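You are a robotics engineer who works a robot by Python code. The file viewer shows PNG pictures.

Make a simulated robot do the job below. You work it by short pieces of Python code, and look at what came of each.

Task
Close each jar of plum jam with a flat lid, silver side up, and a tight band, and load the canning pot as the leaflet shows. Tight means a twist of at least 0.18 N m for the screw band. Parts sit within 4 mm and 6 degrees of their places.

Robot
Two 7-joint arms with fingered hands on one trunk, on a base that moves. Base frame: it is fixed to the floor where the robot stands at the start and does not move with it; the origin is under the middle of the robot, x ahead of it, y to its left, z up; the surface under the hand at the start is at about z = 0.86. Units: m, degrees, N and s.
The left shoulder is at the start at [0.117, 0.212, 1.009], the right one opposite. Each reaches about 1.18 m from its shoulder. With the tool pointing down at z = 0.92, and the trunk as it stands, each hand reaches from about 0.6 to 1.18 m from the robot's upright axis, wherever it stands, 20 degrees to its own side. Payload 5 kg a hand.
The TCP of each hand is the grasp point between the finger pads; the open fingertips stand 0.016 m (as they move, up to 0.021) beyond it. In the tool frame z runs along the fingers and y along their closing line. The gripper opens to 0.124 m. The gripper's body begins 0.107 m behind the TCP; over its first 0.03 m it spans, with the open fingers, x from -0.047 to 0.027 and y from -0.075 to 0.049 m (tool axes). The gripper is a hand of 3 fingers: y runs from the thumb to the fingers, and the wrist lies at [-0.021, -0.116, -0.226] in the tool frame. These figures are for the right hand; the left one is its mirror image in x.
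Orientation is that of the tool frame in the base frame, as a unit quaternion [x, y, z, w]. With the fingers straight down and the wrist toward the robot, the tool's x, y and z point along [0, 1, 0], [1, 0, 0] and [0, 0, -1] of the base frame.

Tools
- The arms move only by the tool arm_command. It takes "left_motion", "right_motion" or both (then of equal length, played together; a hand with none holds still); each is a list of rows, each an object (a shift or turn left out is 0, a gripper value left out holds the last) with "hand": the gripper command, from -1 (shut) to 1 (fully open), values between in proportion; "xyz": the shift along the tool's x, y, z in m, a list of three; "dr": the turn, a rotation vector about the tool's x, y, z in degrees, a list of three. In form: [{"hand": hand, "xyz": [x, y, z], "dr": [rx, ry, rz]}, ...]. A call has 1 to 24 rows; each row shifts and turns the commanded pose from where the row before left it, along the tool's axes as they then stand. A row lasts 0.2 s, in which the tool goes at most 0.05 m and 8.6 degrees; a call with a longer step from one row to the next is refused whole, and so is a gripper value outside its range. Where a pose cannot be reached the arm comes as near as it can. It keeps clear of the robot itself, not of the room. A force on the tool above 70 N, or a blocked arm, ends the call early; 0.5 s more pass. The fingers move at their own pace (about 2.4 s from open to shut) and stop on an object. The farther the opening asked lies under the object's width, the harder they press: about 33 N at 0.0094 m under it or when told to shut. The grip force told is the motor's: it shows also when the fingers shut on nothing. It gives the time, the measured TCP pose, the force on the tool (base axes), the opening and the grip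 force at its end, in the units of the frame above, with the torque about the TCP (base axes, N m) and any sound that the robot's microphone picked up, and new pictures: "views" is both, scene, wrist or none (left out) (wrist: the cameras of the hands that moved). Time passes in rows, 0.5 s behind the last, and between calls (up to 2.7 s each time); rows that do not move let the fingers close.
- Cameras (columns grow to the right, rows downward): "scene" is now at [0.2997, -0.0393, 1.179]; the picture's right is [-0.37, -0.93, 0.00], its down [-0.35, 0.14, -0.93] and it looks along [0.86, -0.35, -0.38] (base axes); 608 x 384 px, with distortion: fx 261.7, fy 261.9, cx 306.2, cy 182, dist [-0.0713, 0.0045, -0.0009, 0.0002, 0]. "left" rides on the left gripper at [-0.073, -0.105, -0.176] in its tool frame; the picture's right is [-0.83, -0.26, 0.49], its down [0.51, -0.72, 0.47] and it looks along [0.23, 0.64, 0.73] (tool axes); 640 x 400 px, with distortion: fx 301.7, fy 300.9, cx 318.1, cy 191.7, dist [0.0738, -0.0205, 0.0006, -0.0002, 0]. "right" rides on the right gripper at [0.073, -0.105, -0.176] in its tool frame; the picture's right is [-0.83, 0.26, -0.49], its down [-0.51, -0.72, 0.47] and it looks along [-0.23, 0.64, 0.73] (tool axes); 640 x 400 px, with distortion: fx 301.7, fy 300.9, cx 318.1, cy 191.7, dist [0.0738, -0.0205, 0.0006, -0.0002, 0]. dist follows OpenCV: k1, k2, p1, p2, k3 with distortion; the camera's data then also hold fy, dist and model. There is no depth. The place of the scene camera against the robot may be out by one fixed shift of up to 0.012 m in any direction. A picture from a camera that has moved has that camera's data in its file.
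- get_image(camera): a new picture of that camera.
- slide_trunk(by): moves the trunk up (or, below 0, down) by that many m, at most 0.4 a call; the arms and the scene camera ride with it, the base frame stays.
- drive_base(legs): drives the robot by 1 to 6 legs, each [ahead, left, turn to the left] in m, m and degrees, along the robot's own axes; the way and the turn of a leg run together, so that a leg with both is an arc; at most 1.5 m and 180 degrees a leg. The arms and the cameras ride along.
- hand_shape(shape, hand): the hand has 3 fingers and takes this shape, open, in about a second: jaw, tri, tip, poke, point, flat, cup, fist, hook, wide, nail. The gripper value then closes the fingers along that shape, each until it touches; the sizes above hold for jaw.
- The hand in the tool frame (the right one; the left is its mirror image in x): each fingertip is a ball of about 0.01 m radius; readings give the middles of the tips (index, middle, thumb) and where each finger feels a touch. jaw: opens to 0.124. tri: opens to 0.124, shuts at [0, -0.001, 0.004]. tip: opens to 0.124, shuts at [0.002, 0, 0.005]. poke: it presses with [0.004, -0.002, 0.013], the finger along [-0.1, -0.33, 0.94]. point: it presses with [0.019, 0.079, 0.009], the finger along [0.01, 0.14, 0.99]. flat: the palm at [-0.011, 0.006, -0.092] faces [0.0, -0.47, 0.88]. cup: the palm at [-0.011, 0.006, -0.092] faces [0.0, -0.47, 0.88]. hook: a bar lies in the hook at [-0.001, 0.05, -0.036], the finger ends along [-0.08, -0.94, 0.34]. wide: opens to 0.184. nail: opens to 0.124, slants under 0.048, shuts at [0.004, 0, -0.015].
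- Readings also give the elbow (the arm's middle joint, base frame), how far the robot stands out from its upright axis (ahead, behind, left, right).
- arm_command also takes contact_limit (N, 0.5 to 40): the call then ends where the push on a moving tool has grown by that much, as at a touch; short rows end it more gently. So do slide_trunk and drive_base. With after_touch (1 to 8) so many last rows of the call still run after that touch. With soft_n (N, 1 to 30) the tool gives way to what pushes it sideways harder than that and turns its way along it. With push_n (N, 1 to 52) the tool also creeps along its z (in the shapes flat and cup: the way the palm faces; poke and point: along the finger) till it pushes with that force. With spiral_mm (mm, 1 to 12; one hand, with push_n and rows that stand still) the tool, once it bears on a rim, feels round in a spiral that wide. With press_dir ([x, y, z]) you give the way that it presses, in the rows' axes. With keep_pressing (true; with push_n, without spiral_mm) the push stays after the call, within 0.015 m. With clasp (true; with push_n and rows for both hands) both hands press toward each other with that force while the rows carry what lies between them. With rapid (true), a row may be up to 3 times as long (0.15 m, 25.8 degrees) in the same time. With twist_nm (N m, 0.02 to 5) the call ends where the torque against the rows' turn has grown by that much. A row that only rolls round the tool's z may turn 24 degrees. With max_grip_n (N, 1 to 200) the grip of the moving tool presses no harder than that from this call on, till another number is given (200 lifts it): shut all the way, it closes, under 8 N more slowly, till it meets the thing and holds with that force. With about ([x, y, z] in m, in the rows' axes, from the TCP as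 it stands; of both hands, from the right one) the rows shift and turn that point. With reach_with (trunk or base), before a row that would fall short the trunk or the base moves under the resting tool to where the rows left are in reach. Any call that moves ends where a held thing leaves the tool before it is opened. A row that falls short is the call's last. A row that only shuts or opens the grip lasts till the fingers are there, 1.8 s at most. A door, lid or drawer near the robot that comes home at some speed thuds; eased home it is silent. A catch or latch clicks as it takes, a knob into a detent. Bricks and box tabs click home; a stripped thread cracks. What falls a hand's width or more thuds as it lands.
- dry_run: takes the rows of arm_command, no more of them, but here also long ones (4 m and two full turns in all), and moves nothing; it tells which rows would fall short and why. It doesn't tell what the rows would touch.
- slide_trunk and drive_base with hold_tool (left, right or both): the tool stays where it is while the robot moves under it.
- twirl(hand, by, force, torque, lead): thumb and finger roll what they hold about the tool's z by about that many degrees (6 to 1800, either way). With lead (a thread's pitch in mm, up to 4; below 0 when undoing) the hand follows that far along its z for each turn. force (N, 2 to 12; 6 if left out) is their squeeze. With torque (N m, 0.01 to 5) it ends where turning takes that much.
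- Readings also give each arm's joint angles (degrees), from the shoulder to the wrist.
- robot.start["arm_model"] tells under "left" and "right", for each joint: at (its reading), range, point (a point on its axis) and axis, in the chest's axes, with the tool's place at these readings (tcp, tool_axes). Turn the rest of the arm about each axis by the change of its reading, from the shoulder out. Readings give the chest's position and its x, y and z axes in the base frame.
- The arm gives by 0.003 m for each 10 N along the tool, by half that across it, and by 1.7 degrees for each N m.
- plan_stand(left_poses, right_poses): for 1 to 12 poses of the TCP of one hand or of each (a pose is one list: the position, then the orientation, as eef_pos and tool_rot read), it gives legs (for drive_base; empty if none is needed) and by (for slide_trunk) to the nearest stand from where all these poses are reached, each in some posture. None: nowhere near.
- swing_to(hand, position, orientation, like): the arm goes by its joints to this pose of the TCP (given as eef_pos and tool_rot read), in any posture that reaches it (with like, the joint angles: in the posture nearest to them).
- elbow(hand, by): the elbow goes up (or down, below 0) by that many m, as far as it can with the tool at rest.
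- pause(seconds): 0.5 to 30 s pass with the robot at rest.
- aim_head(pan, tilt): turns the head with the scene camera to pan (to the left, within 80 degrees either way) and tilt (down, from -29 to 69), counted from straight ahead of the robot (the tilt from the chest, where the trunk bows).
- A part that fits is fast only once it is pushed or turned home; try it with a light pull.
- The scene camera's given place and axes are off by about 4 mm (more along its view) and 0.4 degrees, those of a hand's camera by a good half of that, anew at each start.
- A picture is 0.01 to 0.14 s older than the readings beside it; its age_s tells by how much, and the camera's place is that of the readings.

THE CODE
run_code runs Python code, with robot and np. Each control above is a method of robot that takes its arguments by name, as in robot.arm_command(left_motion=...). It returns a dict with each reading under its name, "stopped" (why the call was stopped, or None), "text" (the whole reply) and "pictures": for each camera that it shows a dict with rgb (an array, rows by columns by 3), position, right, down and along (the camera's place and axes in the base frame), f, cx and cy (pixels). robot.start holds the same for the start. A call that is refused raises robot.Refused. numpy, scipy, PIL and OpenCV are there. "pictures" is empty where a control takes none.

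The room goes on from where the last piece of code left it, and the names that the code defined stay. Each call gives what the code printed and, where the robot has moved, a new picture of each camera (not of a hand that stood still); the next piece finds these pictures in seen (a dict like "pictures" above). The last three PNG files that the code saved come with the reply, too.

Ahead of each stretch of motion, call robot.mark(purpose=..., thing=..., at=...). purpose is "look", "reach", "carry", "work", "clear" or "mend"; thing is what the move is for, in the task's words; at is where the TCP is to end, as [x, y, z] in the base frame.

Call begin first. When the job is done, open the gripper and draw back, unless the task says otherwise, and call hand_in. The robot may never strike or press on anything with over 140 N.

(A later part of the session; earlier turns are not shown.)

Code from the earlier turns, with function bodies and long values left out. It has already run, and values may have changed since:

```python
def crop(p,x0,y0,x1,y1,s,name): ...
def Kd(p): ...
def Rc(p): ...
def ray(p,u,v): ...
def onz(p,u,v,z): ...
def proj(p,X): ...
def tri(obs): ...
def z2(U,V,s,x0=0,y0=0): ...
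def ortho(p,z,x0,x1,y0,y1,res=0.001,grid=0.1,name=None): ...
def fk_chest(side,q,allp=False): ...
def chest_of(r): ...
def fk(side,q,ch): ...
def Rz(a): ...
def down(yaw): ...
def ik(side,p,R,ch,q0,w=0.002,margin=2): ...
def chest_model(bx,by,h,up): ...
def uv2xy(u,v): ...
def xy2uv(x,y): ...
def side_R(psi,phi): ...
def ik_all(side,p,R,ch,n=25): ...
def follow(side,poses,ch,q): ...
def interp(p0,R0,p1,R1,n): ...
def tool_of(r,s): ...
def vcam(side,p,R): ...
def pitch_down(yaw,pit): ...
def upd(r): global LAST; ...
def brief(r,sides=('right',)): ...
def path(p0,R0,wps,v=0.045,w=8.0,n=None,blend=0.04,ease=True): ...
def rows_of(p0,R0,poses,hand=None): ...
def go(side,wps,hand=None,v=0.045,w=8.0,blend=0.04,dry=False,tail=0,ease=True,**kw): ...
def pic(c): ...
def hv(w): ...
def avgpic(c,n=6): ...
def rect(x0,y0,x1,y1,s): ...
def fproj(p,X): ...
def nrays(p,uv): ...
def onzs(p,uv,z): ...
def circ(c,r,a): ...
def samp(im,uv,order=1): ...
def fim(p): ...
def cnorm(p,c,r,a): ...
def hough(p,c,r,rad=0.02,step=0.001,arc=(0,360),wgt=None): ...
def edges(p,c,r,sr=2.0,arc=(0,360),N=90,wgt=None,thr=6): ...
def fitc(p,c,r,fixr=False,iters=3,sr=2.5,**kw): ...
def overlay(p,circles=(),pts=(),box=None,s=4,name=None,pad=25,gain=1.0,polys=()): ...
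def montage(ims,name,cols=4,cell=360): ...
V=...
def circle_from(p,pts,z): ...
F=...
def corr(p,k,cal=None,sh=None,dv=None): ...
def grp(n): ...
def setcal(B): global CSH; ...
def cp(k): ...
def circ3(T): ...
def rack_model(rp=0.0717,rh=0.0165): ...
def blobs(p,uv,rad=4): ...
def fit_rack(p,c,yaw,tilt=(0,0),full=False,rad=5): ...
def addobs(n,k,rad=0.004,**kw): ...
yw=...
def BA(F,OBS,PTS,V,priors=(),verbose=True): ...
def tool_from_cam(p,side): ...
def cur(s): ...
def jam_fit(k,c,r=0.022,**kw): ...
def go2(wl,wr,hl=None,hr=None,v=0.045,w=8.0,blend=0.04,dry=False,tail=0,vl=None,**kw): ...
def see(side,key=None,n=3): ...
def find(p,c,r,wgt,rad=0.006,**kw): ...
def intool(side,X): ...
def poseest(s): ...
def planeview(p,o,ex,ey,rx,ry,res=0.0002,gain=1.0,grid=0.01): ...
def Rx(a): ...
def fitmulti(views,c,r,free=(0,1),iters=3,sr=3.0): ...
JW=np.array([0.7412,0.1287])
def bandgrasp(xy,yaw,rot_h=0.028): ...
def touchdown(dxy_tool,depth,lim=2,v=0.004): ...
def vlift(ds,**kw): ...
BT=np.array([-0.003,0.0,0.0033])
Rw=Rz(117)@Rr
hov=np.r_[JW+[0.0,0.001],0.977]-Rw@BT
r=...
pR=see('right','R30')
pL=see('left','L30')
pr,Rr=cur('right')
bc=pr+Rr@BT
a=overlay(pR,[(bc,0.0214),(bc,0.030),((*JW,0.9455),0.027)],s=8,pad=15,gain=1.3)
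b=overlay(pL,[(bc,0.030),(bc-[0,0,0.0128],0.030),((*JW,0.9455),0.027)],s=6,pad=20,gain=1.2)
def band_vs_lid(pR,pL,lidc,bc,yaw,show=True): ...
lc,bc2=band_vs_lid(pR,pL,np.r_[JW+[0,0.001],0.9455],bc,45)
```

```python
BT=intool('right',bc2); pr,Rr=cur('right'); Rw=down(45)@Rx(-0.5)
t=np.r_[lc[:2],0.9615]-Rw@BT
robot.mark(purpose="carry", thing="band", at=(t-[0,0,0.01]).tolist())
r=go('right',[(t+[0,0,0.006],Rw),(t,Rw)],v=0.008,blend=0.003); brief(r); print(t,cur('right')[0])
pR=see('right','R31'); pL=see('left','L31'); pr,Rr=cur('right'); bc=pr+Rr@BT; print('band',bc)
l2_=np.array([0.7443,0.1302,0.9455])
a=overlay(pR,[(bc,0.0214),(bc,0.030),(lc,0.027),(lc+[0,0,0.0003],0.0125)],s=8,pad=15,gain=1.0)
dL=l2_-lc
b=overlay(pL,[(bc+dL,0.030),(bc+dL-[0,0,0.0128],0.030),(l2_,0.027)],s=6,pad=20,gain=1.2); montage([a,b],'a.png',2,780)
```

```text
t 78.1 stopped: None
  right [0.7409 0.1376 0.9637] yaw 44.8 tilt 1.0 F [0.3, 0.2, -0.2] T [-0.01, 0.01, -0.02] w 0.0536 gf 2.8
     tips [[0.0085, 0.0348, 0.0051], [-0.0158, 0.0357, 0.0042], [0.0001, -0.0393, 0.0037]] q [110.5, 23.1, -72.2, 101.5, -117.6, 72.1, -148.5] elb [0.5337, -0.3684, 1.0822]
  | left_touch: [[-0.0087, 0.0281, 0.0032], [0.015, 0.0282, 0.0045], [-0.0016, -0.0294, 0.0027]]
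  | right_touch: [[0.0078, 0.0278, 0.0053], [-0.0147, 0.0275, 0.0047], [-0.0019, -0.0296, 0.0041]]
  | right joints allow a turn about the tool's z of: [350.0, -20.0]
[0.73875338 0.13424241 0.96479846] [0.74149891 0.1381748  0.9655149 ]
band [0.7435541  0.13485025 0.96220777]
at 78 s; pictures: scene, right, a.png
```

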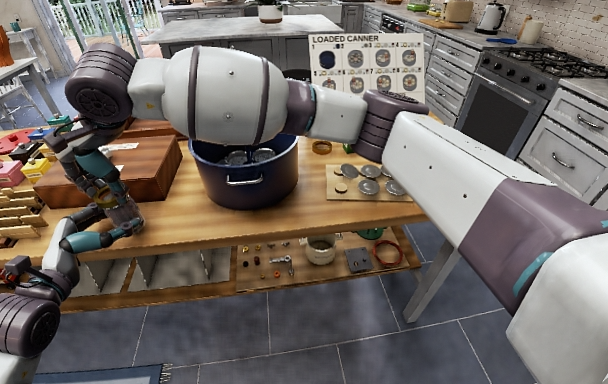

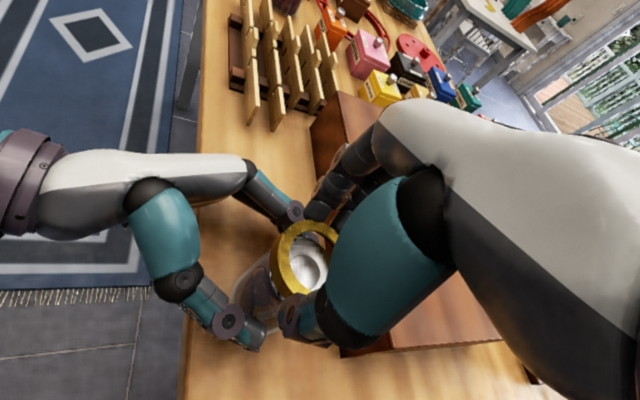

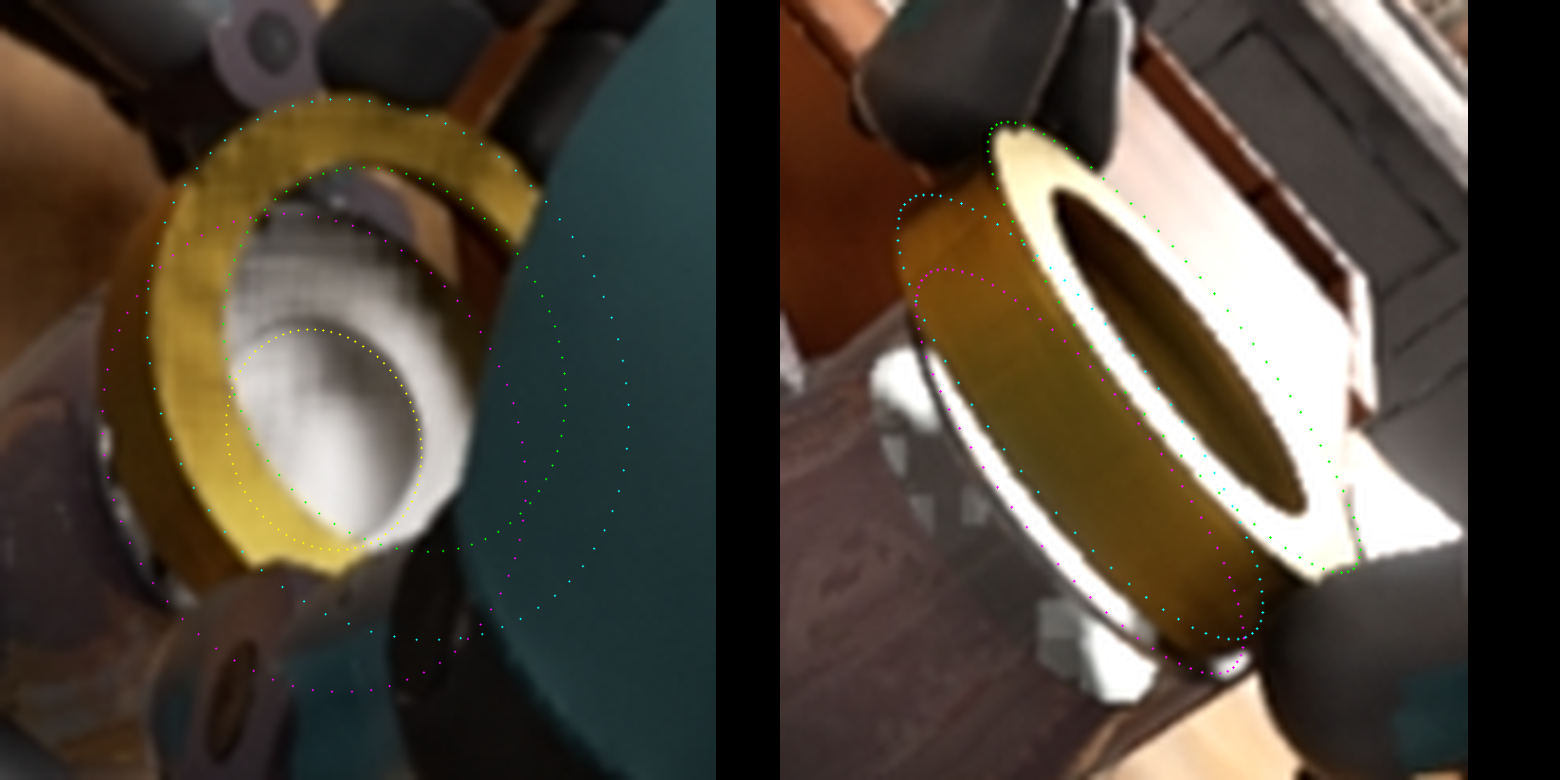

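```python
xd,Ed,m=fitmulti([(cp('R12'),dict())],np.array(F['l2'][0])+[0.0004,0.001,0],0.0125,free=(0,1,3)); print('dome',xd,m,find(cp('R12'),F['l2'][0],0.027,(0,0,-1))[0])
RDOME=xd[3]
xd,Ed,m=fitmulti([(pR,dict(arc=(-60,90)))],lc,RDOME); print('dome now',xd,m)
xr,Er,m=fitmulti([(pR,dict(arc=(-45,50),wgt=(0,0,-1)))],lc,0.027); print('rim now',xr,m)
xb,Eb,m=fitmulti([(pR,dict(arc=(35,195),wgt=(0.5,0.5,-1.2)))],bc,0.0214); print('band',xb,m,intool('right',xb[:3]))
overlay(pR,[(xb[:3],0.0214),(xd[:3],RDOME),(xr[:3],0.027)],np.r_[Ed[0],Er[0],Eb[0]],s=10,pad=8,name='a.png');
```

```text
dome [ 0.68090918 -0.38379615  0.87934433  0.012835  ] 0.2384725674333243 [ 0.68083378 -0.38395252  0.87934433]
dome now [0.74131616 0.13232217 0.9455     0.012835  ] 0.1283205586056598
rim now [0.73447108 0.13577881 0.9455     0.027     ] 0.44419706245397544
band [0.74350011 0.13472896 0.96220777 0.0214    ] 0.12641330752851698 [-0.00385741 -0.00105961  0.00328836]
at 78 s; pictures: a.png
```

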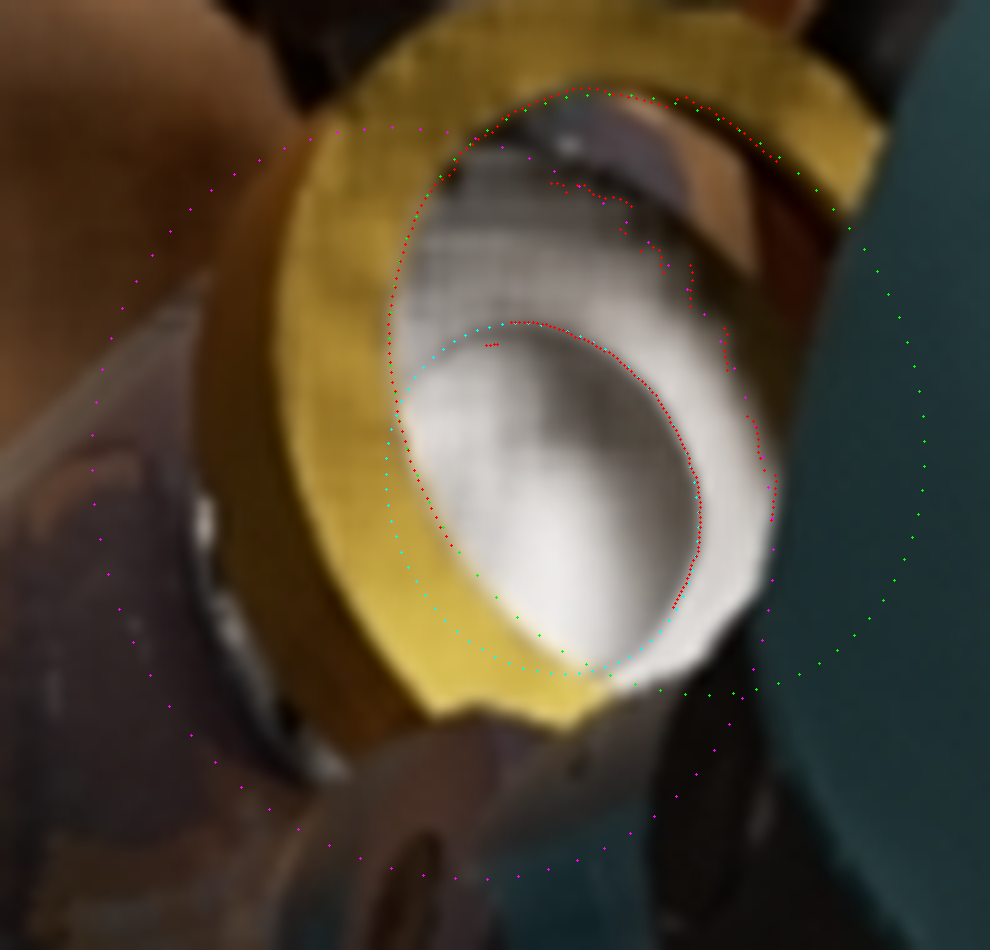

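```python
pr,Rr=cur('right'); t1=pr+[-0.0026,-0.0026,0]; t2=t1+[0,0,-0.019]
r=go('right',[(t1,Rr),(t2,Rr)],v=0.0036,blend=0,ease=False,contact_limit=2); brief(r)
pR=see('right','R32'); pL=see('left','L32'); pr,Rr=cur('right'); bc=pr+Rr@BT; print('band',bc)
xd,Ed,m=fitmulti([(pR,dict(arc=(-60,90)))],lc,RDOME); print('dome now',xd,m)
xb,Eb,m=fitmulti([(pR,dict(arc=(35,195),wgt=(0.5,0.5,-1.2)))],bc,0.0214); print('band',xb,m,intool('right',xb[:3]))
a=overlay(pR,[(xb[:3],0.0214),(xd[:3],RDOME)],s=8,pad=25)
b=overlay(pL,[(bc+dL,0.030),(bc+dL-[0,0,0.0128],0.030),(l2_,0.027)],s=6,pad=25,gain=1.2); montage([a,b],'a.png',2,780)
```

```text
STOPPED stopped in row 6 (right hand): the force on the tool changed by as much as was asked; the commanded pose now lies on the row's line, as far along as the tool got
t 79.8 stopped: stopped in row 6 (right hand): the force on the tool changed by as much as was asked; the commanded pose now lies on the row's line, as far along as the tool got
  right [0.7389 0.1332 0.9564] yaw 44.8 tilt 0.5 F [1.0, 1.4, -0.3] T [-0.01, -0.04, 0.03] w 0.054 gf 3.1
     tips [[0.0084, 0.0359, 0.0052], [-0.0155, 0.0365, 0.0045], [0.0001, -0.0393, 0.0037]] q [110.0, 23.6, -72.5, 102.1, -117.6, 72.0, -148.4] elb [0.5297, -0.3719, 1.0749]
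  | left_touch: [[-0.0081, 0.0272, 0.0037], [0.0152, 0.0282, 0.0051], [-0.0008, -0.0303, 0.0024]]
  | right_touch: [[0.0074, 0.0276, 0.0048], [-0.0127, 0.0293, 0.0053], [-0.0015, -0.0291, 0.0041]]
  | right joints allow a turn about the tool's z of: [350.0, -20.0]
  | stopped in row 6 (right hand): the force on the tool changed by as much as was asked; the commanded pose now lies on the row's line, as far along as the tool got
band [0.74013631 0.12961732 0.9530202 ]
dome now [0.74170797 0.12924686 0.9455     0.012835  ] 0.3684975803703623
band [0.74034405 0.13027492 0.9530202  0.0214    ] 0.11214878239026069 [-0.00348958 -0.00032488  0.00329549]
at 80 s; pictures: scene, right, a.png
```

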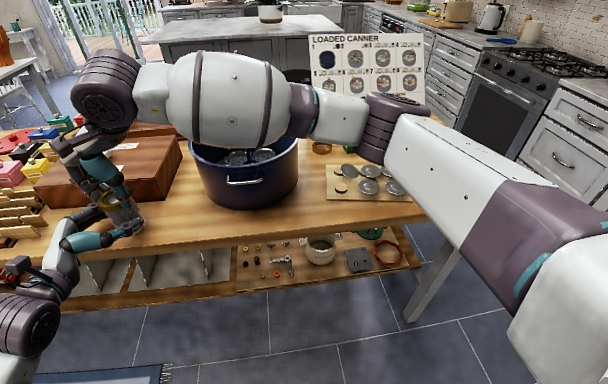

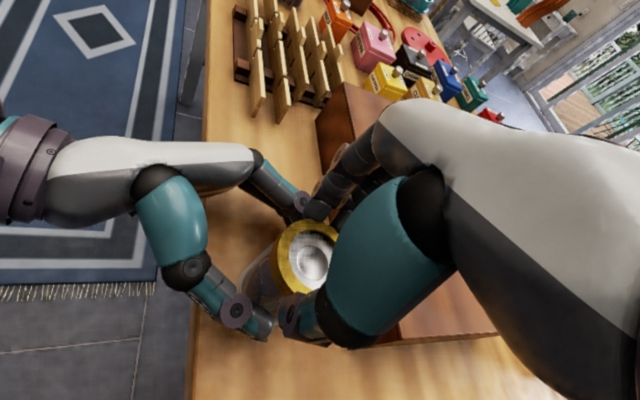

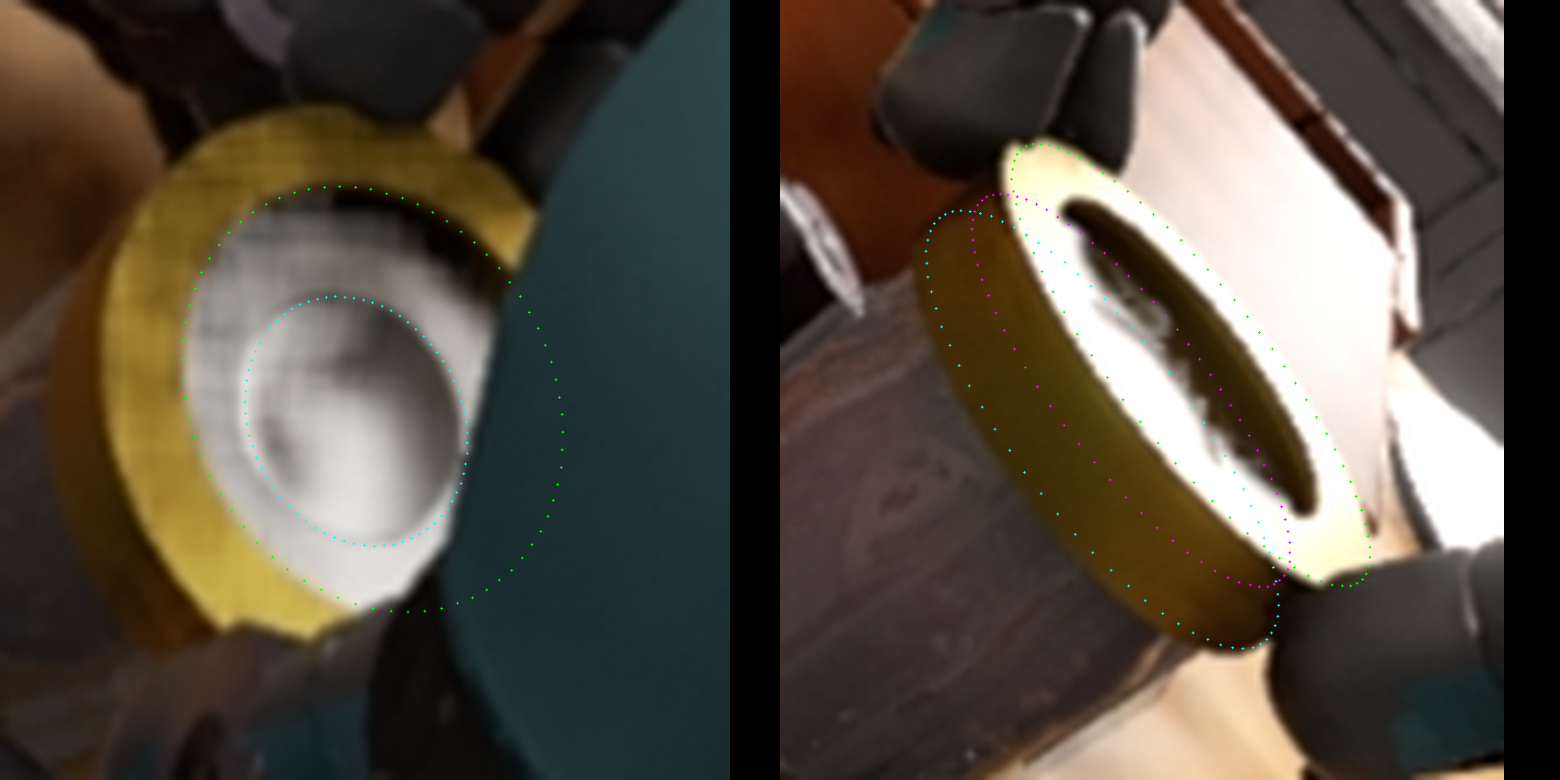

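```python
robot.mark(purpose="work", thing="band", at=(pr-[0,0,0.006]).tolist())
pr,Rr=cur('right')
r=upd(robot.arm_command(right_motion=[{'xyz':(Rr.T@[0.0005,0.0007,0]).tolist()},{},{},{}],push_n=4)); brief(r,('right','left'))
def bandL(pL,z0=0.953,show=True):
    xb,Eb,m=fitmulti([(pL,dict(wgt=(-1,-1,-1),arc=(90,250)))],(0.7415,0.1312,z0),0.030,free=(2,),sr=5); return xb,m
pR=see('right','R33'); pL=see('left','L33'); pr,Rr=cur('right'); print(pr, bandL(cp('L32')),bandL(pL,0.952))
a=np.array(crop(V['L32'],320,160,430,280,6,'a.png')); b=np.array(crop(V['L33'],320,160,430,280,6,'a.png')); montage([a,b],'a.png',2,720)
```

```text
t 80.8 stopped: None
  right [0.7373 0.1333 0.9554] yaw 44.7 tilt 0.5 F [0.0, -0.3, 3.8] T [-0.01, -0.02, 0.0] w 0.0538 gf 3.3
     tips [[0.0084, 0.0359, 0.0052], [-0.0155, 0.0365, 0.0045], [0.0001, -0.0393, 0.0037]] q [109.9, 23.6, -72.6, 102.1, -117.8, 71.8, -148.3] elb [0.5286, -0.3728, 1.076]
  left [0.7418 0.1301 0.8963] yaw 26.7 tilt 76.8 F [0.2, -0.7, 0.3] T [0.05, -0.01, 0.04] w 0.0517 gf 7.9
     tips [[-0.0087, 0.0332, 0.0048], [0.0153, 0.0353, 0.0048], [-0.0011, -0.0383, 0.0035]] q [40.4, 36.3, -16.4, 121.2, -152.4, 34.1, -85.7] elb [0.1739, 0.4875, 0.779]
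  | left_mean force: [0.45, 0.18, -0.33]
  | left_touch: [[-0.008, 0.0276, 0.0034], [0.015, 0.0279, 0.0052], [-0.0005, -0.0305, 0.0026]]
  | right_mean force: [0.41, 0.53, 3.32]
  | right_touch: [[0.0069, 0.0283, 0.0049], [-0.0131, 0.0293, 0.0046], [-0.0005, -0.0299, 0.0044]]
  | right joints allow a turn about the tool's z of: [350.0, -20.0]
[0.73864985 0.13330412 0.9548259 ] (array([0.7415    , 0.1312    , 0.95350405, 0.03      ]), 0.25126686427302886) (array([0.7415   , 0.1312   , 0.9533972, 0.03     ]), 0.1260746418727201)
at 81 s; pictures: scene, a.png
```

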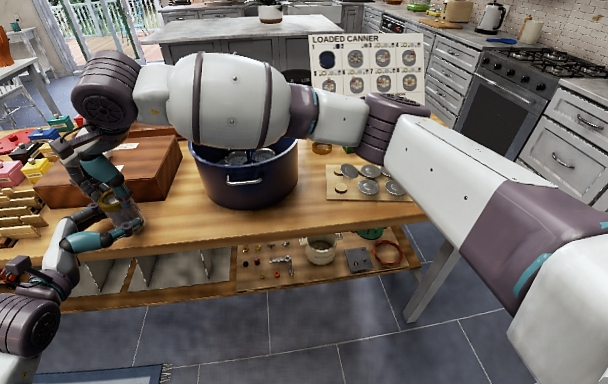

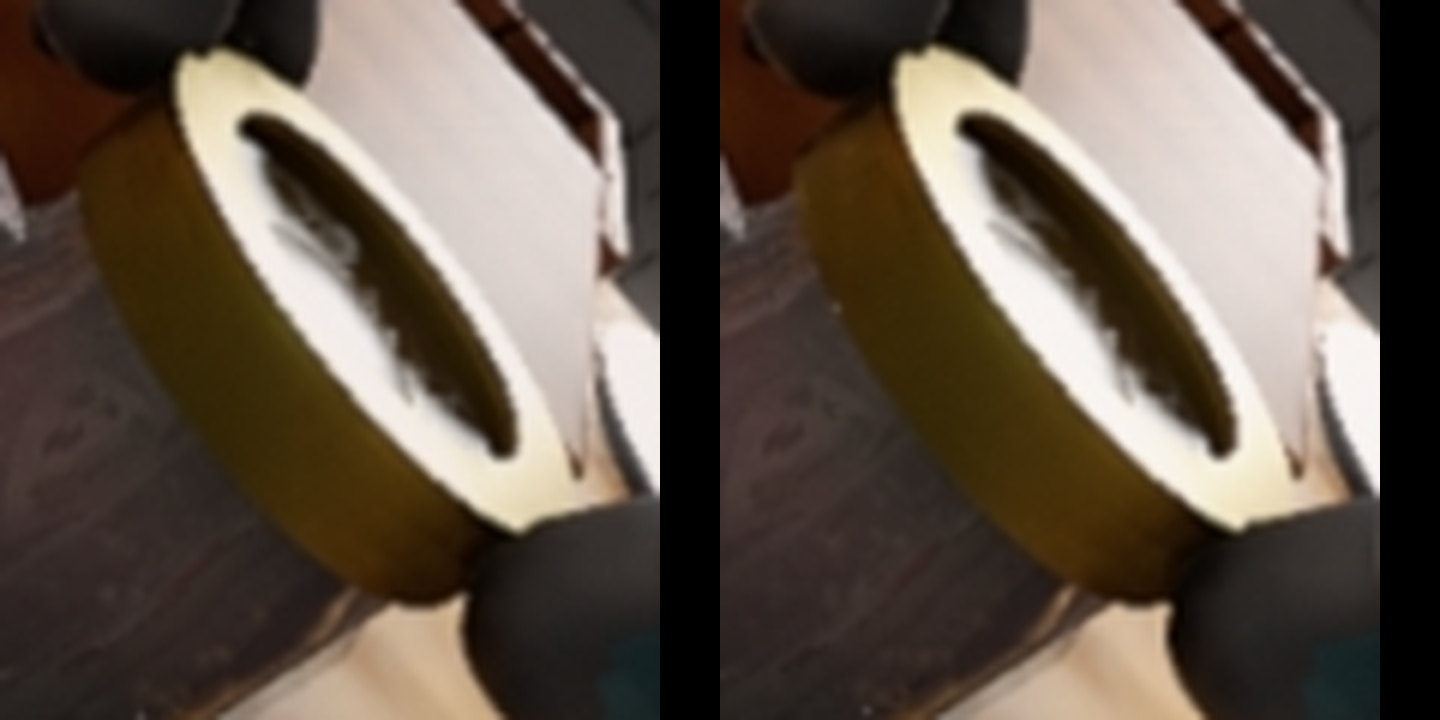

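```python
pr,Rr=cur('right'); Rv=down(44.7); c0=pr+Rr@[-0.0035,-0.0003,0.005]; t=c0-Rv@[-0.0035,-0.0003,0.005]+[0,0,-0.0055]
r=go('right',[(t,Rv)],v=0.002,ease=False,max_grip_n=2); brief(r,('right',))
pR=see('right','R34'); pL=see('left','L34'); pr,Rr=cur('right'); print(pr, bandL(pL,0.953))
crop(V['L34'],320,160,430,280,6,'a.png');
```

```text
t 81.8 stopped: None
  right [0.7393 0.1333 0.9505] yaw 44.7 tilt 0.5 F [1.0, 2.0, 3.5] T [0.02, -0.02, 0.02] w 0.0551 gf 2.4
     tips [[0.0084, 0.0359, 0.0052], [-0.0156, 0.0369, 0.0049], [0.0005, -0.0388, 0.0028]] q [109.8, 23.5, -73.1, 102.1, -118.4, 71.9, -148.3] elb [0.5305, -0.3696, 1.0759]
  | left_touch: [[-0.0085, 0.0271, 0.0029], [0.0142, 0.0285, 0.0047], [-0.0012, -0.0298, 0.003]]
  | right_touch: [[0.0069, 0.0279, 0.0052], [-0.0129, 0.0284, 0.0049], [-0.001, -0.0299, 0.0028]]
  | right joints allow a turn about the tool's z of: [350.0, -20.0]
[0.73888182 0.13406155 0.9497109 ] (array([0.7415    , 0.1312    , 0.95338472, 0.03      ]), 0.1263532840240368)
at 82 s; pictures: scene, right, a.png
```

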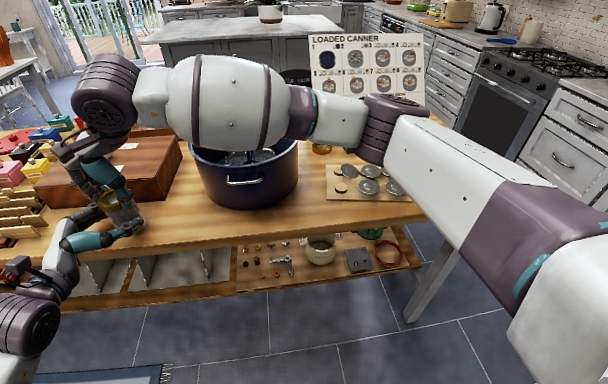

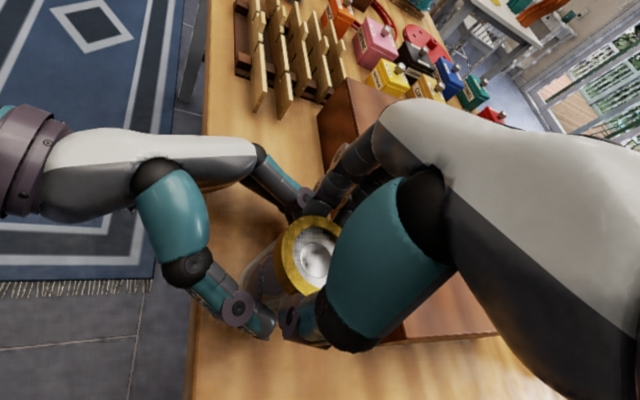

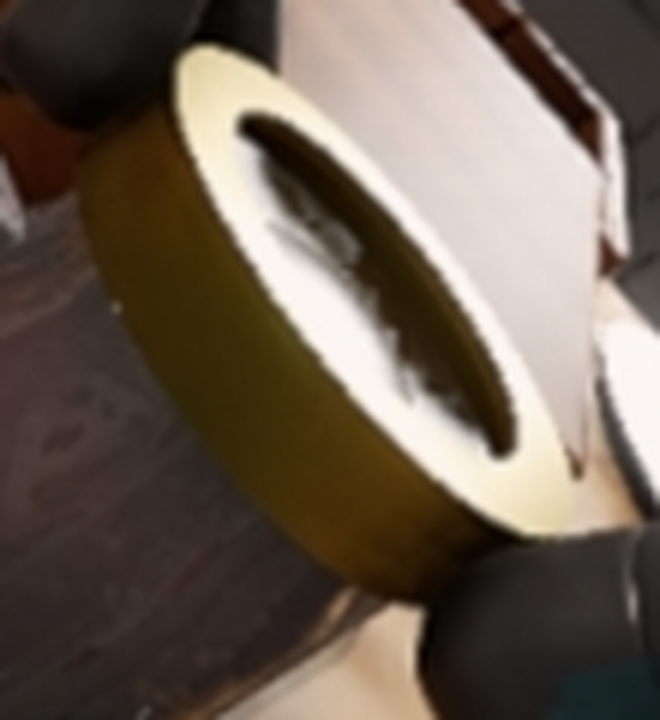

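```python
r=upd(robot.arm_command(right_motion=[{'hand':-1}],left_motion=[{'hand':-1}],max_grip_n=14)); brief(r,('right','left'))
AB=[-0.0035,-0.0003,0.005]
def yaw_of(R): return np.degrees(np.arctan2(R[1,1],R[0,1]))
def turn(degs,**kw):
    r=upd(robot.arm_command(right_motion=[{'dr':[0,0,float(a)]} for a in degs],about=AB,**kw)); brief(r,('right','left'))
    pr,Rr=poseest('right'); print('axis',(pr+Rr@AB).round(4)); return r
r=turn([8,15,15,15,15,15,8],push_n=3,twist_nm=0.2)
crop(see('left','L35'),300,140,450,290,5,'a.png');
```

```text
t 82.4 stopped: None
  right [0.7391 0.1333 0.9503] yaw 44.6 tilt 0.4 F [2.1, 2.1, 3.4] T [0.02, 0.02, 0.02] w 0.0528 gf 14.2
     tips [[0.008, 0.0346, 0.0053], [-0.0156, 0.0369, 0.0049], [-0.0004, -0.037, 0.0024]] q [109.8, 23.5, -73.1, 102.1, -118.4, 71.9, -148.3] elb [0.5297, -0.3711, 1.0733]
  left [0.7419 0.1297 0.8962] yaw 26.7 tilt 76.8 F [-0.1, -1.7, 1.0] T [0.02, 0.0, 0.03] w 0.0514 gf 14.1
     tips [[-0.0086, 0.0343, 0.0057], [0.0143, 0.0348, 0.0051], [-0.0011, -0.0383, 0.0035]] q [40.5, 36.3, -16.5, 121.2, -152.4, 34.2, -85.7] elb [0.1748, 0.4867, 0.7796]
  | left_mean force: [0.99, -1.12, -0.03]
  | left_touch: [[-0.0079, 0.0272, 0.0032], [0.0147, 0.0287, 0.0044], [-0.0001, -0.0297, 0.003]]
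  | right_mean force: [0.76, 1.83, 3.22]
  | right_touch: [[0.0074, 0.0274, 0.005], [-0.0123, 0.0292, 0.0054], [-0.0006, -0.0292, 0.0033]]
  | left joints allow a turn about the tool's z of: [140.0, -330.0]
  | right joints allow a turn about the tool's z of: [350.0, -20.0]
t 84.3 stopped: None
  right [0.7429 0.1327 0.9477] yaw -46.1 tilt 0.5 F [-1.2, 1.7, 3.3] T [0.02, 0.03, 0.05] w 0.0517 gf 14.5
     tips [[0.0078, 0.0335, 0.0045], [-0.015, 0.035, 0.0051], [0.0001, -0.0375, 0.0027]] q [119.4, 6.8, -85.3, 91.1, -124.1, 116.3, -58.6] elb [0.5655, -0.2322, 1.1393]
  left [0.7419 0.13   0.8962] yaw 26.7 tilt 76.8 F [-0.4, 0.4, 0.0] T [0.04, 0.04, 0.02] w 0.0508 gf 14.1
     tips [[-0.0086, 0.0343, 0.0057], [0.0143, 0.0348, 0.0051], [-0.0004, -0.0386, 0.0045]] q [40.5, 36.3, -16.5, 121.2, -152.3, 34.2, -85.7] elb [0.176, 0.4859, 0.7806]
  | left_touch: [[-0.0084, 0.0274, 0.0028], [0.0153, 0.0285, 0.0052], [0.0002, -0.0307, 0.003]]
  | right_touch: [[0.0075, 0.0269, 0.0055], [-0.0129, 0.0278, 0.0052], [-0.001, -0.0294, 0.0034]]
  | right joints allow a turn about the tool's z of: [260.0, -110.0]
axis [0.7403 0.1305 0.9425]
at 84 s; pictures: scene, right, a.png
```

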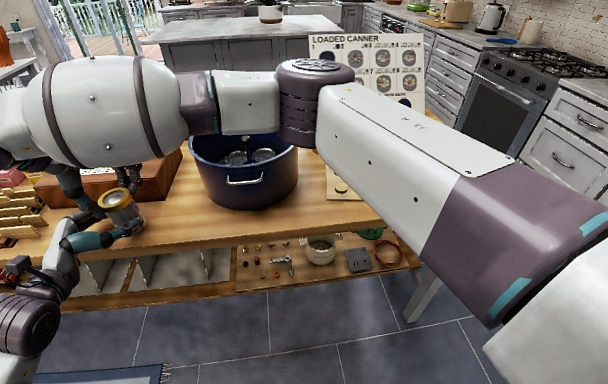

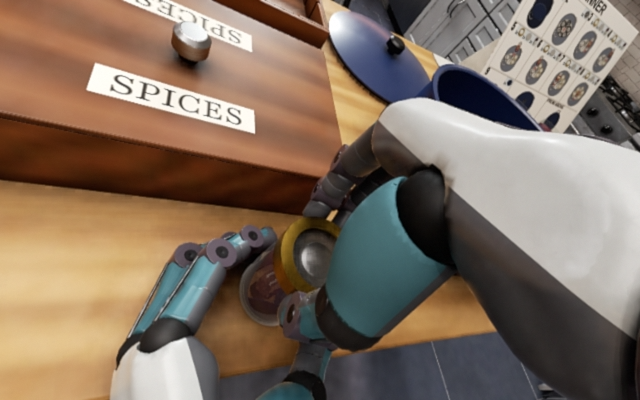

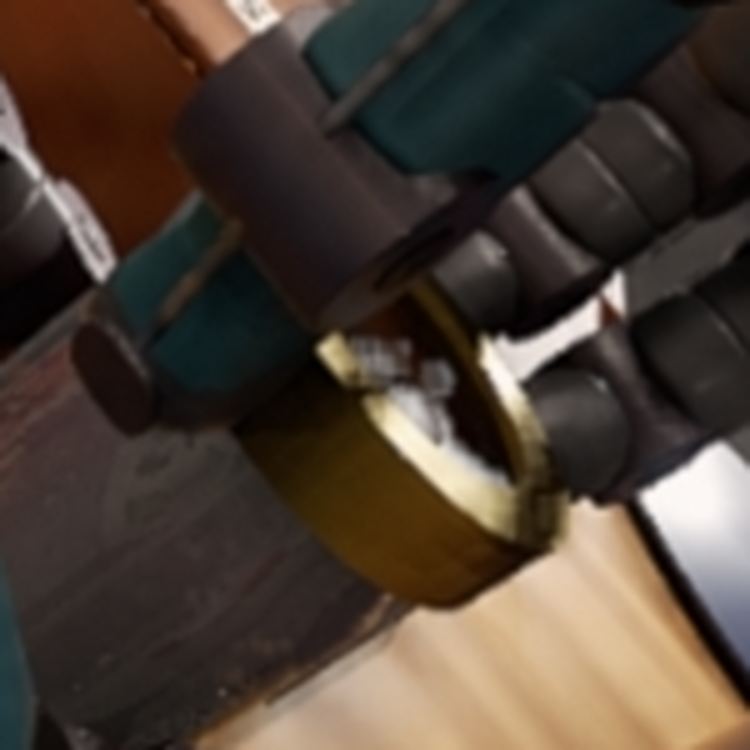

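```python
d=robot.dry_run(right_motion=[{'dr':[0,0,10]}]*24); print(d['text'])
if 'every row is in reach' in d['text']:
    r=turn([8]+[12]*14,push_n=3,twist_nm=0.2)
    pL=see('left','L36'); crop(pL,300,140,450,290,5,'a.png')
```

```text
every row is in reach
right fingertips at the last pose, as now bent (base frame): [[0.745, 0.168, 0.943], [0.767, 0.162, 0.943], [0.732, 0.096, 0.945]]
t 87.9 stopped: None
  right [0.7363 0.1295 0.9459] yaw 137.8 tilt 0.1 F [0.8, 0.5, 3.1] T [-0.09, 0.0, 0.03] w 0.0509 gf 14.4
     tips [[0.0092, 0.034, 0.0048], [-0.0158, 0.0347, 0.0051], [0.0016, -0.0383, 0.0031]] q [130.5, 11.5, -103.0, 68.3, -41.0, 79.7, 91.5] elb [0.5574, -0.2746, 1.2229]
  left [0.7431 0.13   0.8955] yaw 26.6 tilt 76.7 F [1.1, -1.5, 0.2] T [0.07, -0.02, -0.04] w 0.0512 gf 14.1
     tips [[-0.0084, 0.0336, 0.0053], [0.0143, 0.0348, 0.0051], [-0.0005, -0.0391, 0.0026]] q [40.5, 36.3, -16.5, 121.2, -152.4, 34.1, -85.7] elb [0.1746, 0.4864, 0.7795]
  | left_touch: [[-0.0082, 0.0279, 0.0036], [0.0147, 0.0268, 0.0057], [-0.0009, -0.0299, 0.004]]
  | right_touch: [[0.0074, 0.0281, 0.0057], [-0.0137, 0.0274, 0.0054], [0.0003, -0.0298, 0.0043]]
  | right joints allow a turn about the tool's z of: [80.0, -280.0]
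axis [0.7395 0.1314 0.9416]
at 88 s; pictures: scene, right, a.png
```

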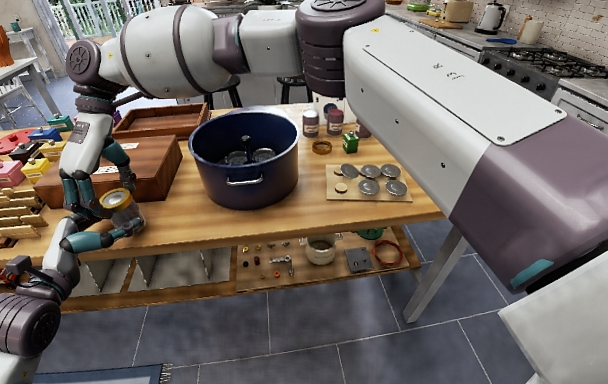

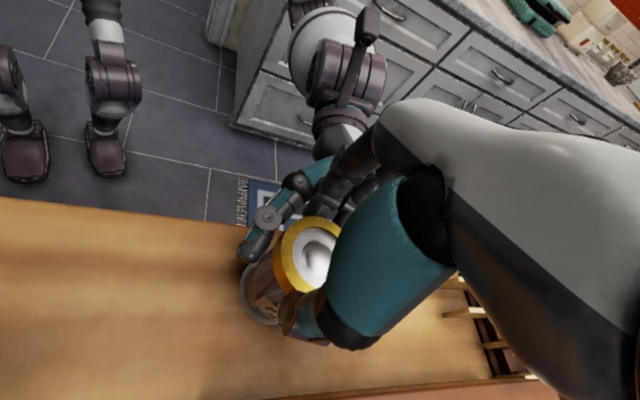

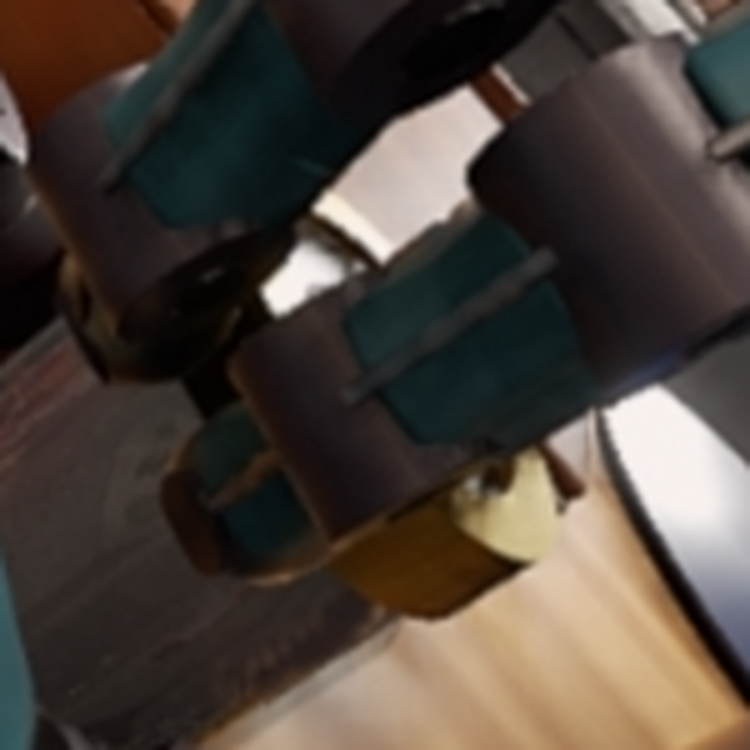

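```python
r=turn([6]*12,push_n=3,twist_nm=0.2)
pL=see('left','L37'); crop(pL,300,140,450,290,5,'a.png');
```

```text
t 90.8 stopped: None
  right [0.7366 0.132  0.9459] yaw 65.6 tilt 0.3 F [-0.7, 2.1, 3.3] T [0.04, 0.02, 0.01] w 0.0513 gf 14.1
     tips [[0.008, 0.0357, 0.0054], [-0.0158, 0.0347, 0.0051], [0.0, -0.0377, 0.0036]] q [153.1, 15.2, -130.8, 97.0, -53.5, 21.9, 171.9] elb [0.4991, -0.3147, 1.3842]
  left [0.7429 0.13   0.8956] yaw 26.7 tilt 76.8 F [0.2, -1.6, 0.0] T [0.03, -0.03, -0.04] w 0.0512 gf 14.3
     tips [[-0.0084, 0.0336, 0.0053], [0.0143, 0.0348, 0.0051], [-0.0005, -0.0391, 0.0026]] q [40.5, 36.3, -16.5, 121.2, -152.4, 34.1, -85.7] elb [0.1746, 0.4864, 0.7795]
  | left_touch: [[-0.008, 0.0263, 0.0023], [0.0142, 0.0273, 0.006], [-0.0012, -0.0299, 0.0033]]
  | right_touch: [[0.0072, 0.028, 0.0052], [-0.0135, 0.0296, 0.0051], [-0.0002, -0.0305, 0.0034]]
  | right joints allow a turn about the tool's z of: [10.0, -350.0]
axis [0.7403 0.1307 0.9406]
at 91 s; pictures: scene, right, a.png
```

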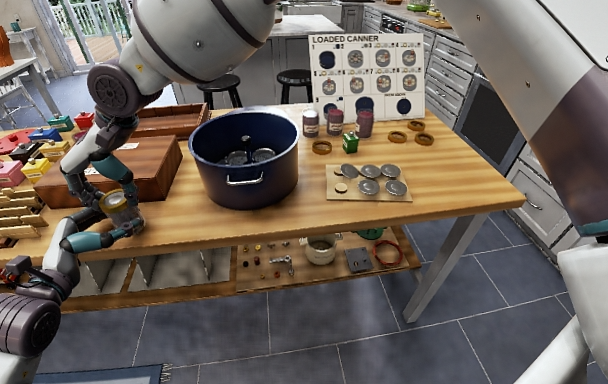

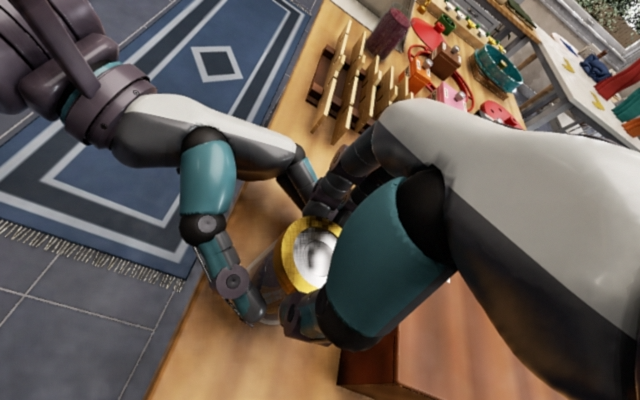

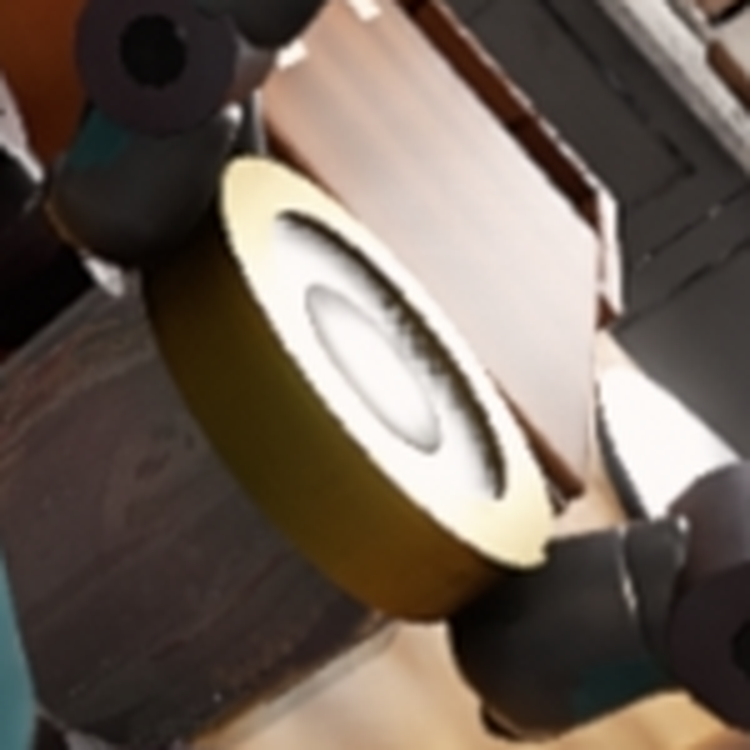

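```python
print(bandL(pL,0.948))
r=upd(robot.arm_command(right_motion=[{'hand':hv(0.074)},{'dr':[0,0,-10],'xyz':[0,0,-0.003]}]+[{'dr':[0,0,-20]}]*14+[{'dr':[0,0,-14]},{'dr':[0,0,-6]}],about=AB)); brief(r,('right','left'))
pR=see('right','R38'); pL=see('left','L38'); print(bandL(pL,0.948))
pr,Rr=cur('right'); yw=yaw_of(Rr)
xb,Eb,m=fitmulti([(pR,dict(arc=(yw-10,yw+150),wgt=(0.5,0.5,-1.2)))],(0.7405,0.131,0.9478),0.0214); print('band',xb,m,intool('right',xb[:3]))
a=overlay(pR,[(xb[:3],0.0214),(xb[:3],0.030)],Eb[0],s=7,pad=25); b=np.array(crop(pL,300,140,450,290,5,'a.png')); montage([a,b],'a.png',2,720)
```

```text
(array([0.7415    , 0.1312    , 0.95052106, 0.03      ]), 0.38064118197779007)
Traceback (most recent call last):
  File "code71", line 3, in <module>
    r=upd(robot.arm_command(right_motion=[{'hand':hv(0.074)},{'dr':[0,0,-10],'xyz':[0,0,-0.003]}]+[{'dr':[0,0,-20]}]*14+[{'dr':[0,0,-14]},{'dr':[0,0,-6]}],about=AB)); brief(r,('right','left'))
          ~~~~~~~~~~~~~~~~~^^^^^^^^^^^^^^^^^^^^^^^^^^^^^^^^^^^^^^^^^^^^^^^^^^^^^^^^^^^^^^^^^^^^^^^^^^^^^^^^^^^^^^^^^^^^^^^^^^^^^^^^^^^^^^^^^^^^^^^^^^^^^^^^^^^^^^^^^
Refused: row 2 steps farther than a row can; nothing moved
at 91 s; pictures: scene
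```

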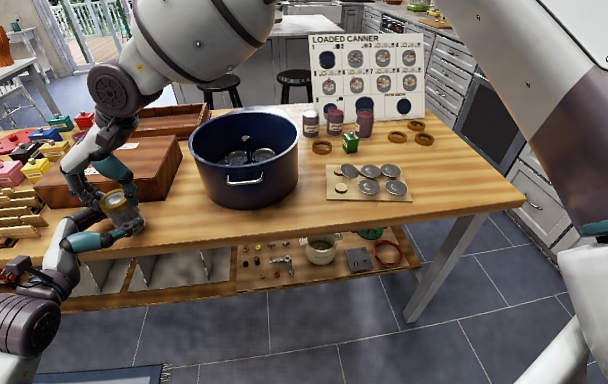

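```python
r=upd(robot.arm_command(right_motion=[{'hand':hv(0.074)},{'dr':[0,0,-8],'xyz':[0,0,-0.003]}]+[{'dr':[0,0,-20]}]*14+[{'dr':[0,0,-14]},{'dr':[0,0,-6]}],about=AB)); brief(r,('right','left'))
pR=see('right','R38'); pL=see('left','L38'); print(bandL(pL,0.949))
pr,Rr=cur('right'); yw=yaw_of(Rr)
xb,Eb,m=fitmulti([(pR,dict(arc=(yw-10,yw+150),wgt=(0.5,0.5,-1.2)))],(0.7405,0.131,0.9485),0.0214); print('band',xb,m,intool('right',xb[:3]))
a=overlay(pR,[(xb[:3],0.0214),(xb[:3],0.030)],Eb[0],s=7,pad=25); b=np.array(crop(pL,300,140,450,290,5,'a.png')); montage([a,b],'a.png',2,720)
```

```text
t 96.1 stopped: None
  right [0.7397 0.1349 0.9482] yaw 13.8 tilt 0.2 F [-0.3, 0.4, 0.6] T [-0.04, -0.01, 0.02] w 0.0739 gf 0.1
     tips [[0.0082, 0.0467, 0.0046], [-0.0164, 0.0456, 0.0061], [0.0, -0.0478, 0.0028]] q [140.1, 18.2, -109.2, 104.2, -114.9, 63.2, -97.8] elb [0.5328, -0.3298, 1.2938]
  left [0.7423 0.1309 0.8953] yaw 26.7 tilt 76.8 F [0.3, 0.1, 0.1] T [0.03, -0.04, 0.01] w 0.0506 gf 14.5
     tips [[-0.0071, 0.0331, 0.0047], [0.0151, 0.0343, 0.0033], [-0.0005, -0.038, 0.004]] q [40.6, 36.4, -16.4, 121.4, -152.4, 34.2, -85.6] elb [0.1774, 0.4882, 0.7787]
  | left_touch: [[-0.0068, 0.0273, 0.003], [0.015, 0.0267, 0.0049], [-0.0001, -0.0295, 0.0026]]
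  | right joints allow a turn about the tool's z of: [320.0, -50.0]
(array([0.7415    , 0.1312    , 0.95030416, 0.03      ]), 0.1258835200827771)
band [0.73870938 0.13151128 0.9485     0.0214    ] 0.1252309958020451 [-0.00236622 -0.00127909 -0.00077703]
at 96 s; pictures: scene, right, a.png
```

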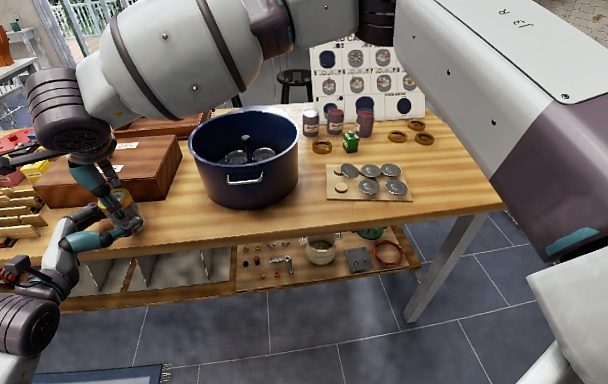

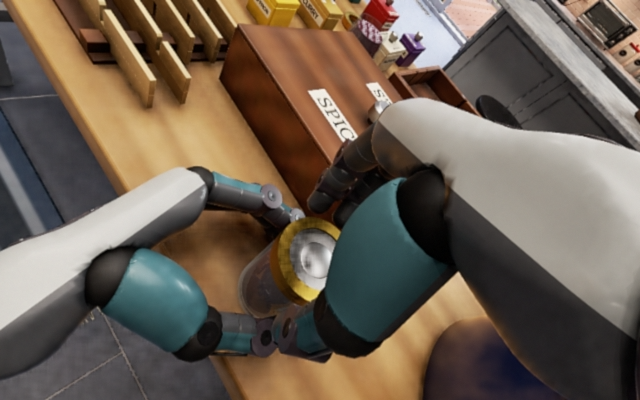

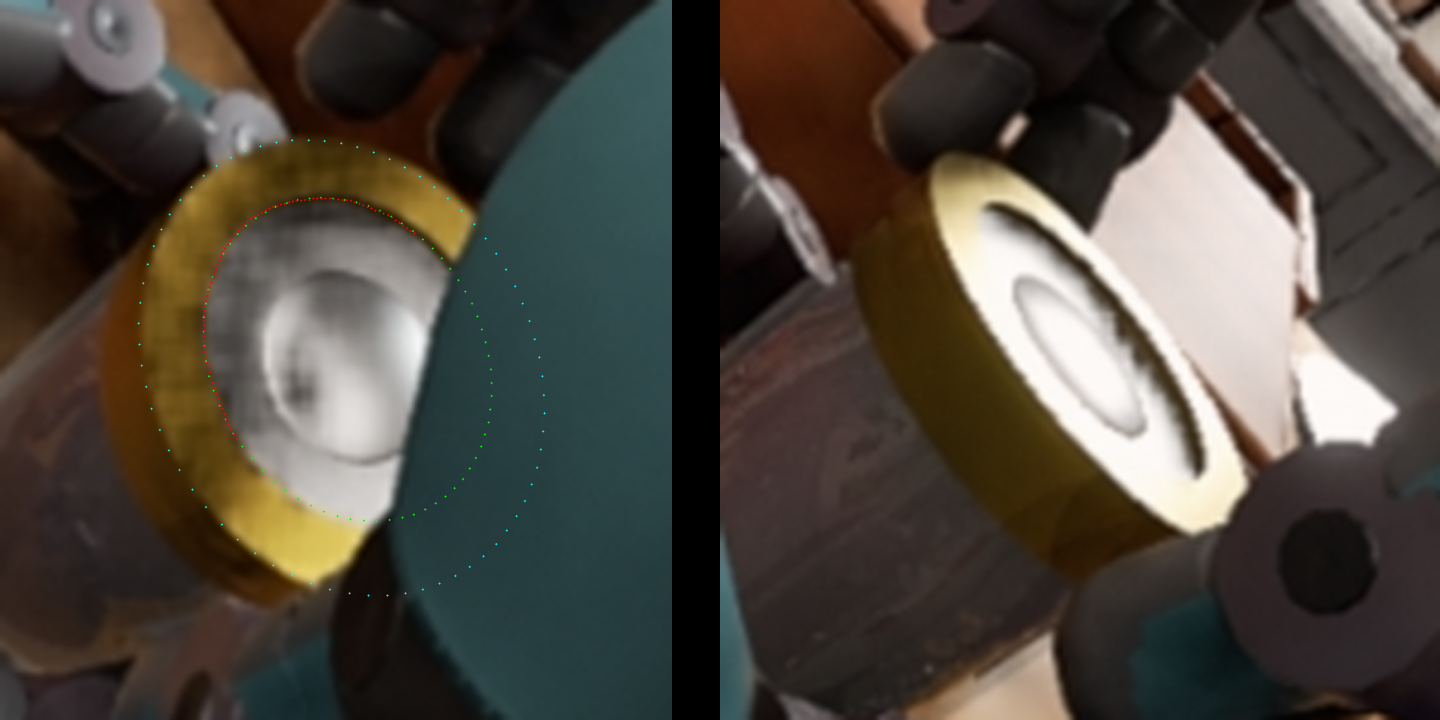

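```python
r=upd(robot.arm_command(right_motion=[{'xyz':[0.0005,-0.0005,0],'hand':hv(0.06)},{'hand':-1}],max_grip_n=14)); brief(r)
r=turn([5]+[9]*23,push_n=3,twist_nm=0.2)
pL=see('left','L39'); crop(pL,300,140,450,290,5,'a.png');
```

```text
t 97.8 stopped: None
  right [0.7392 0.1354 0.9484] yaw 13.6 tilt 0.2 F [1.9, 0.2, 0.2] T [0.0, -0.04, 0.03] w 0.0556 gf 11.6
     tips [[0.0086, 0.0363, 0.0045], [-0.0161, 0.0356, 0.0046], [0.0005, -0.0415, 0.003]] q [140.2, 18.2, -109.1, 104.3, -115.0, 63.2, -97.6] elb [0.5328, -0.3298, 1.2938]
  | left_touch: [[-0.0074, 0.0276, 0.0029], [0.0151, 0.0268, 0.0047], [0.0009, -0.0304, 0.0036]]
  | right_touch: [[0.0045, 0.0286, 0.0061], [-0.0133, 0.0275, 0.0047], [0.0, -0.0296, 0.0033]]
  | right joints allow a turn about the tool's z of: [320.0, -50.0]
t 101.7 stopped: stopped in row 17 (right hand): the torque grew by the amount asked; the commanded pose is now the measured one
  right [0.7419 0.1289 0.9464] yaw -120.5 tilt 0.3 F [-1.6, 0.4, 1.0] T [0.02, 0.0, 0.16] w 0.0504 gf 14.6
     tips [[0.0082, 0.0341, 0.0043], [-0.0168, 0.0342, 0.0055], [-0.0011, -0.0381, 0.0049]] q [133.6, -5.2, -107.9, 61.2, -68.7, 116.0, 3.7] elb [0.5521, -0.1337, 1.2412]
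  left [0.7424 0.1302 0.894 ] yaw 26.1 tilt 76.8 F [-0.4, -0.9, 0.8] T [0.03, 0.08, -0.16] w 0.0513 gf 14.5
     tips [[-0.0071, 0.0331, 0.0047], [0.0151, 0.0343, 0.0033], [-0.0005, -0.0384, 0.003]] q [41.0, 37.0, -16.9, 121.2, -151.4, 33.9, -85.8] elb [0.1773, 0.4935, 0.7827]
  | left_touch: [[-0.0077, 0.0271, 0.0018], [0.0148, 0.0277, 0.0055], [-0.0001, -0.0297, 0.003]]
  | right_touch: [[0.0064, 0.0279, 0.005], [-0.0138, 0.0272, 0.0054], [0.0, -0.0305, 0.0042]]
  | right joints allow a turn about the tool's z of: [180.0, -180.0]
  | stopped in row 17 (right hand): the torque grew by the amount asked; the commanded pose is now the measured one
axis [0.7388 0.1302 0.9417]
at 102 s; pictures: scene, right, a.png
```

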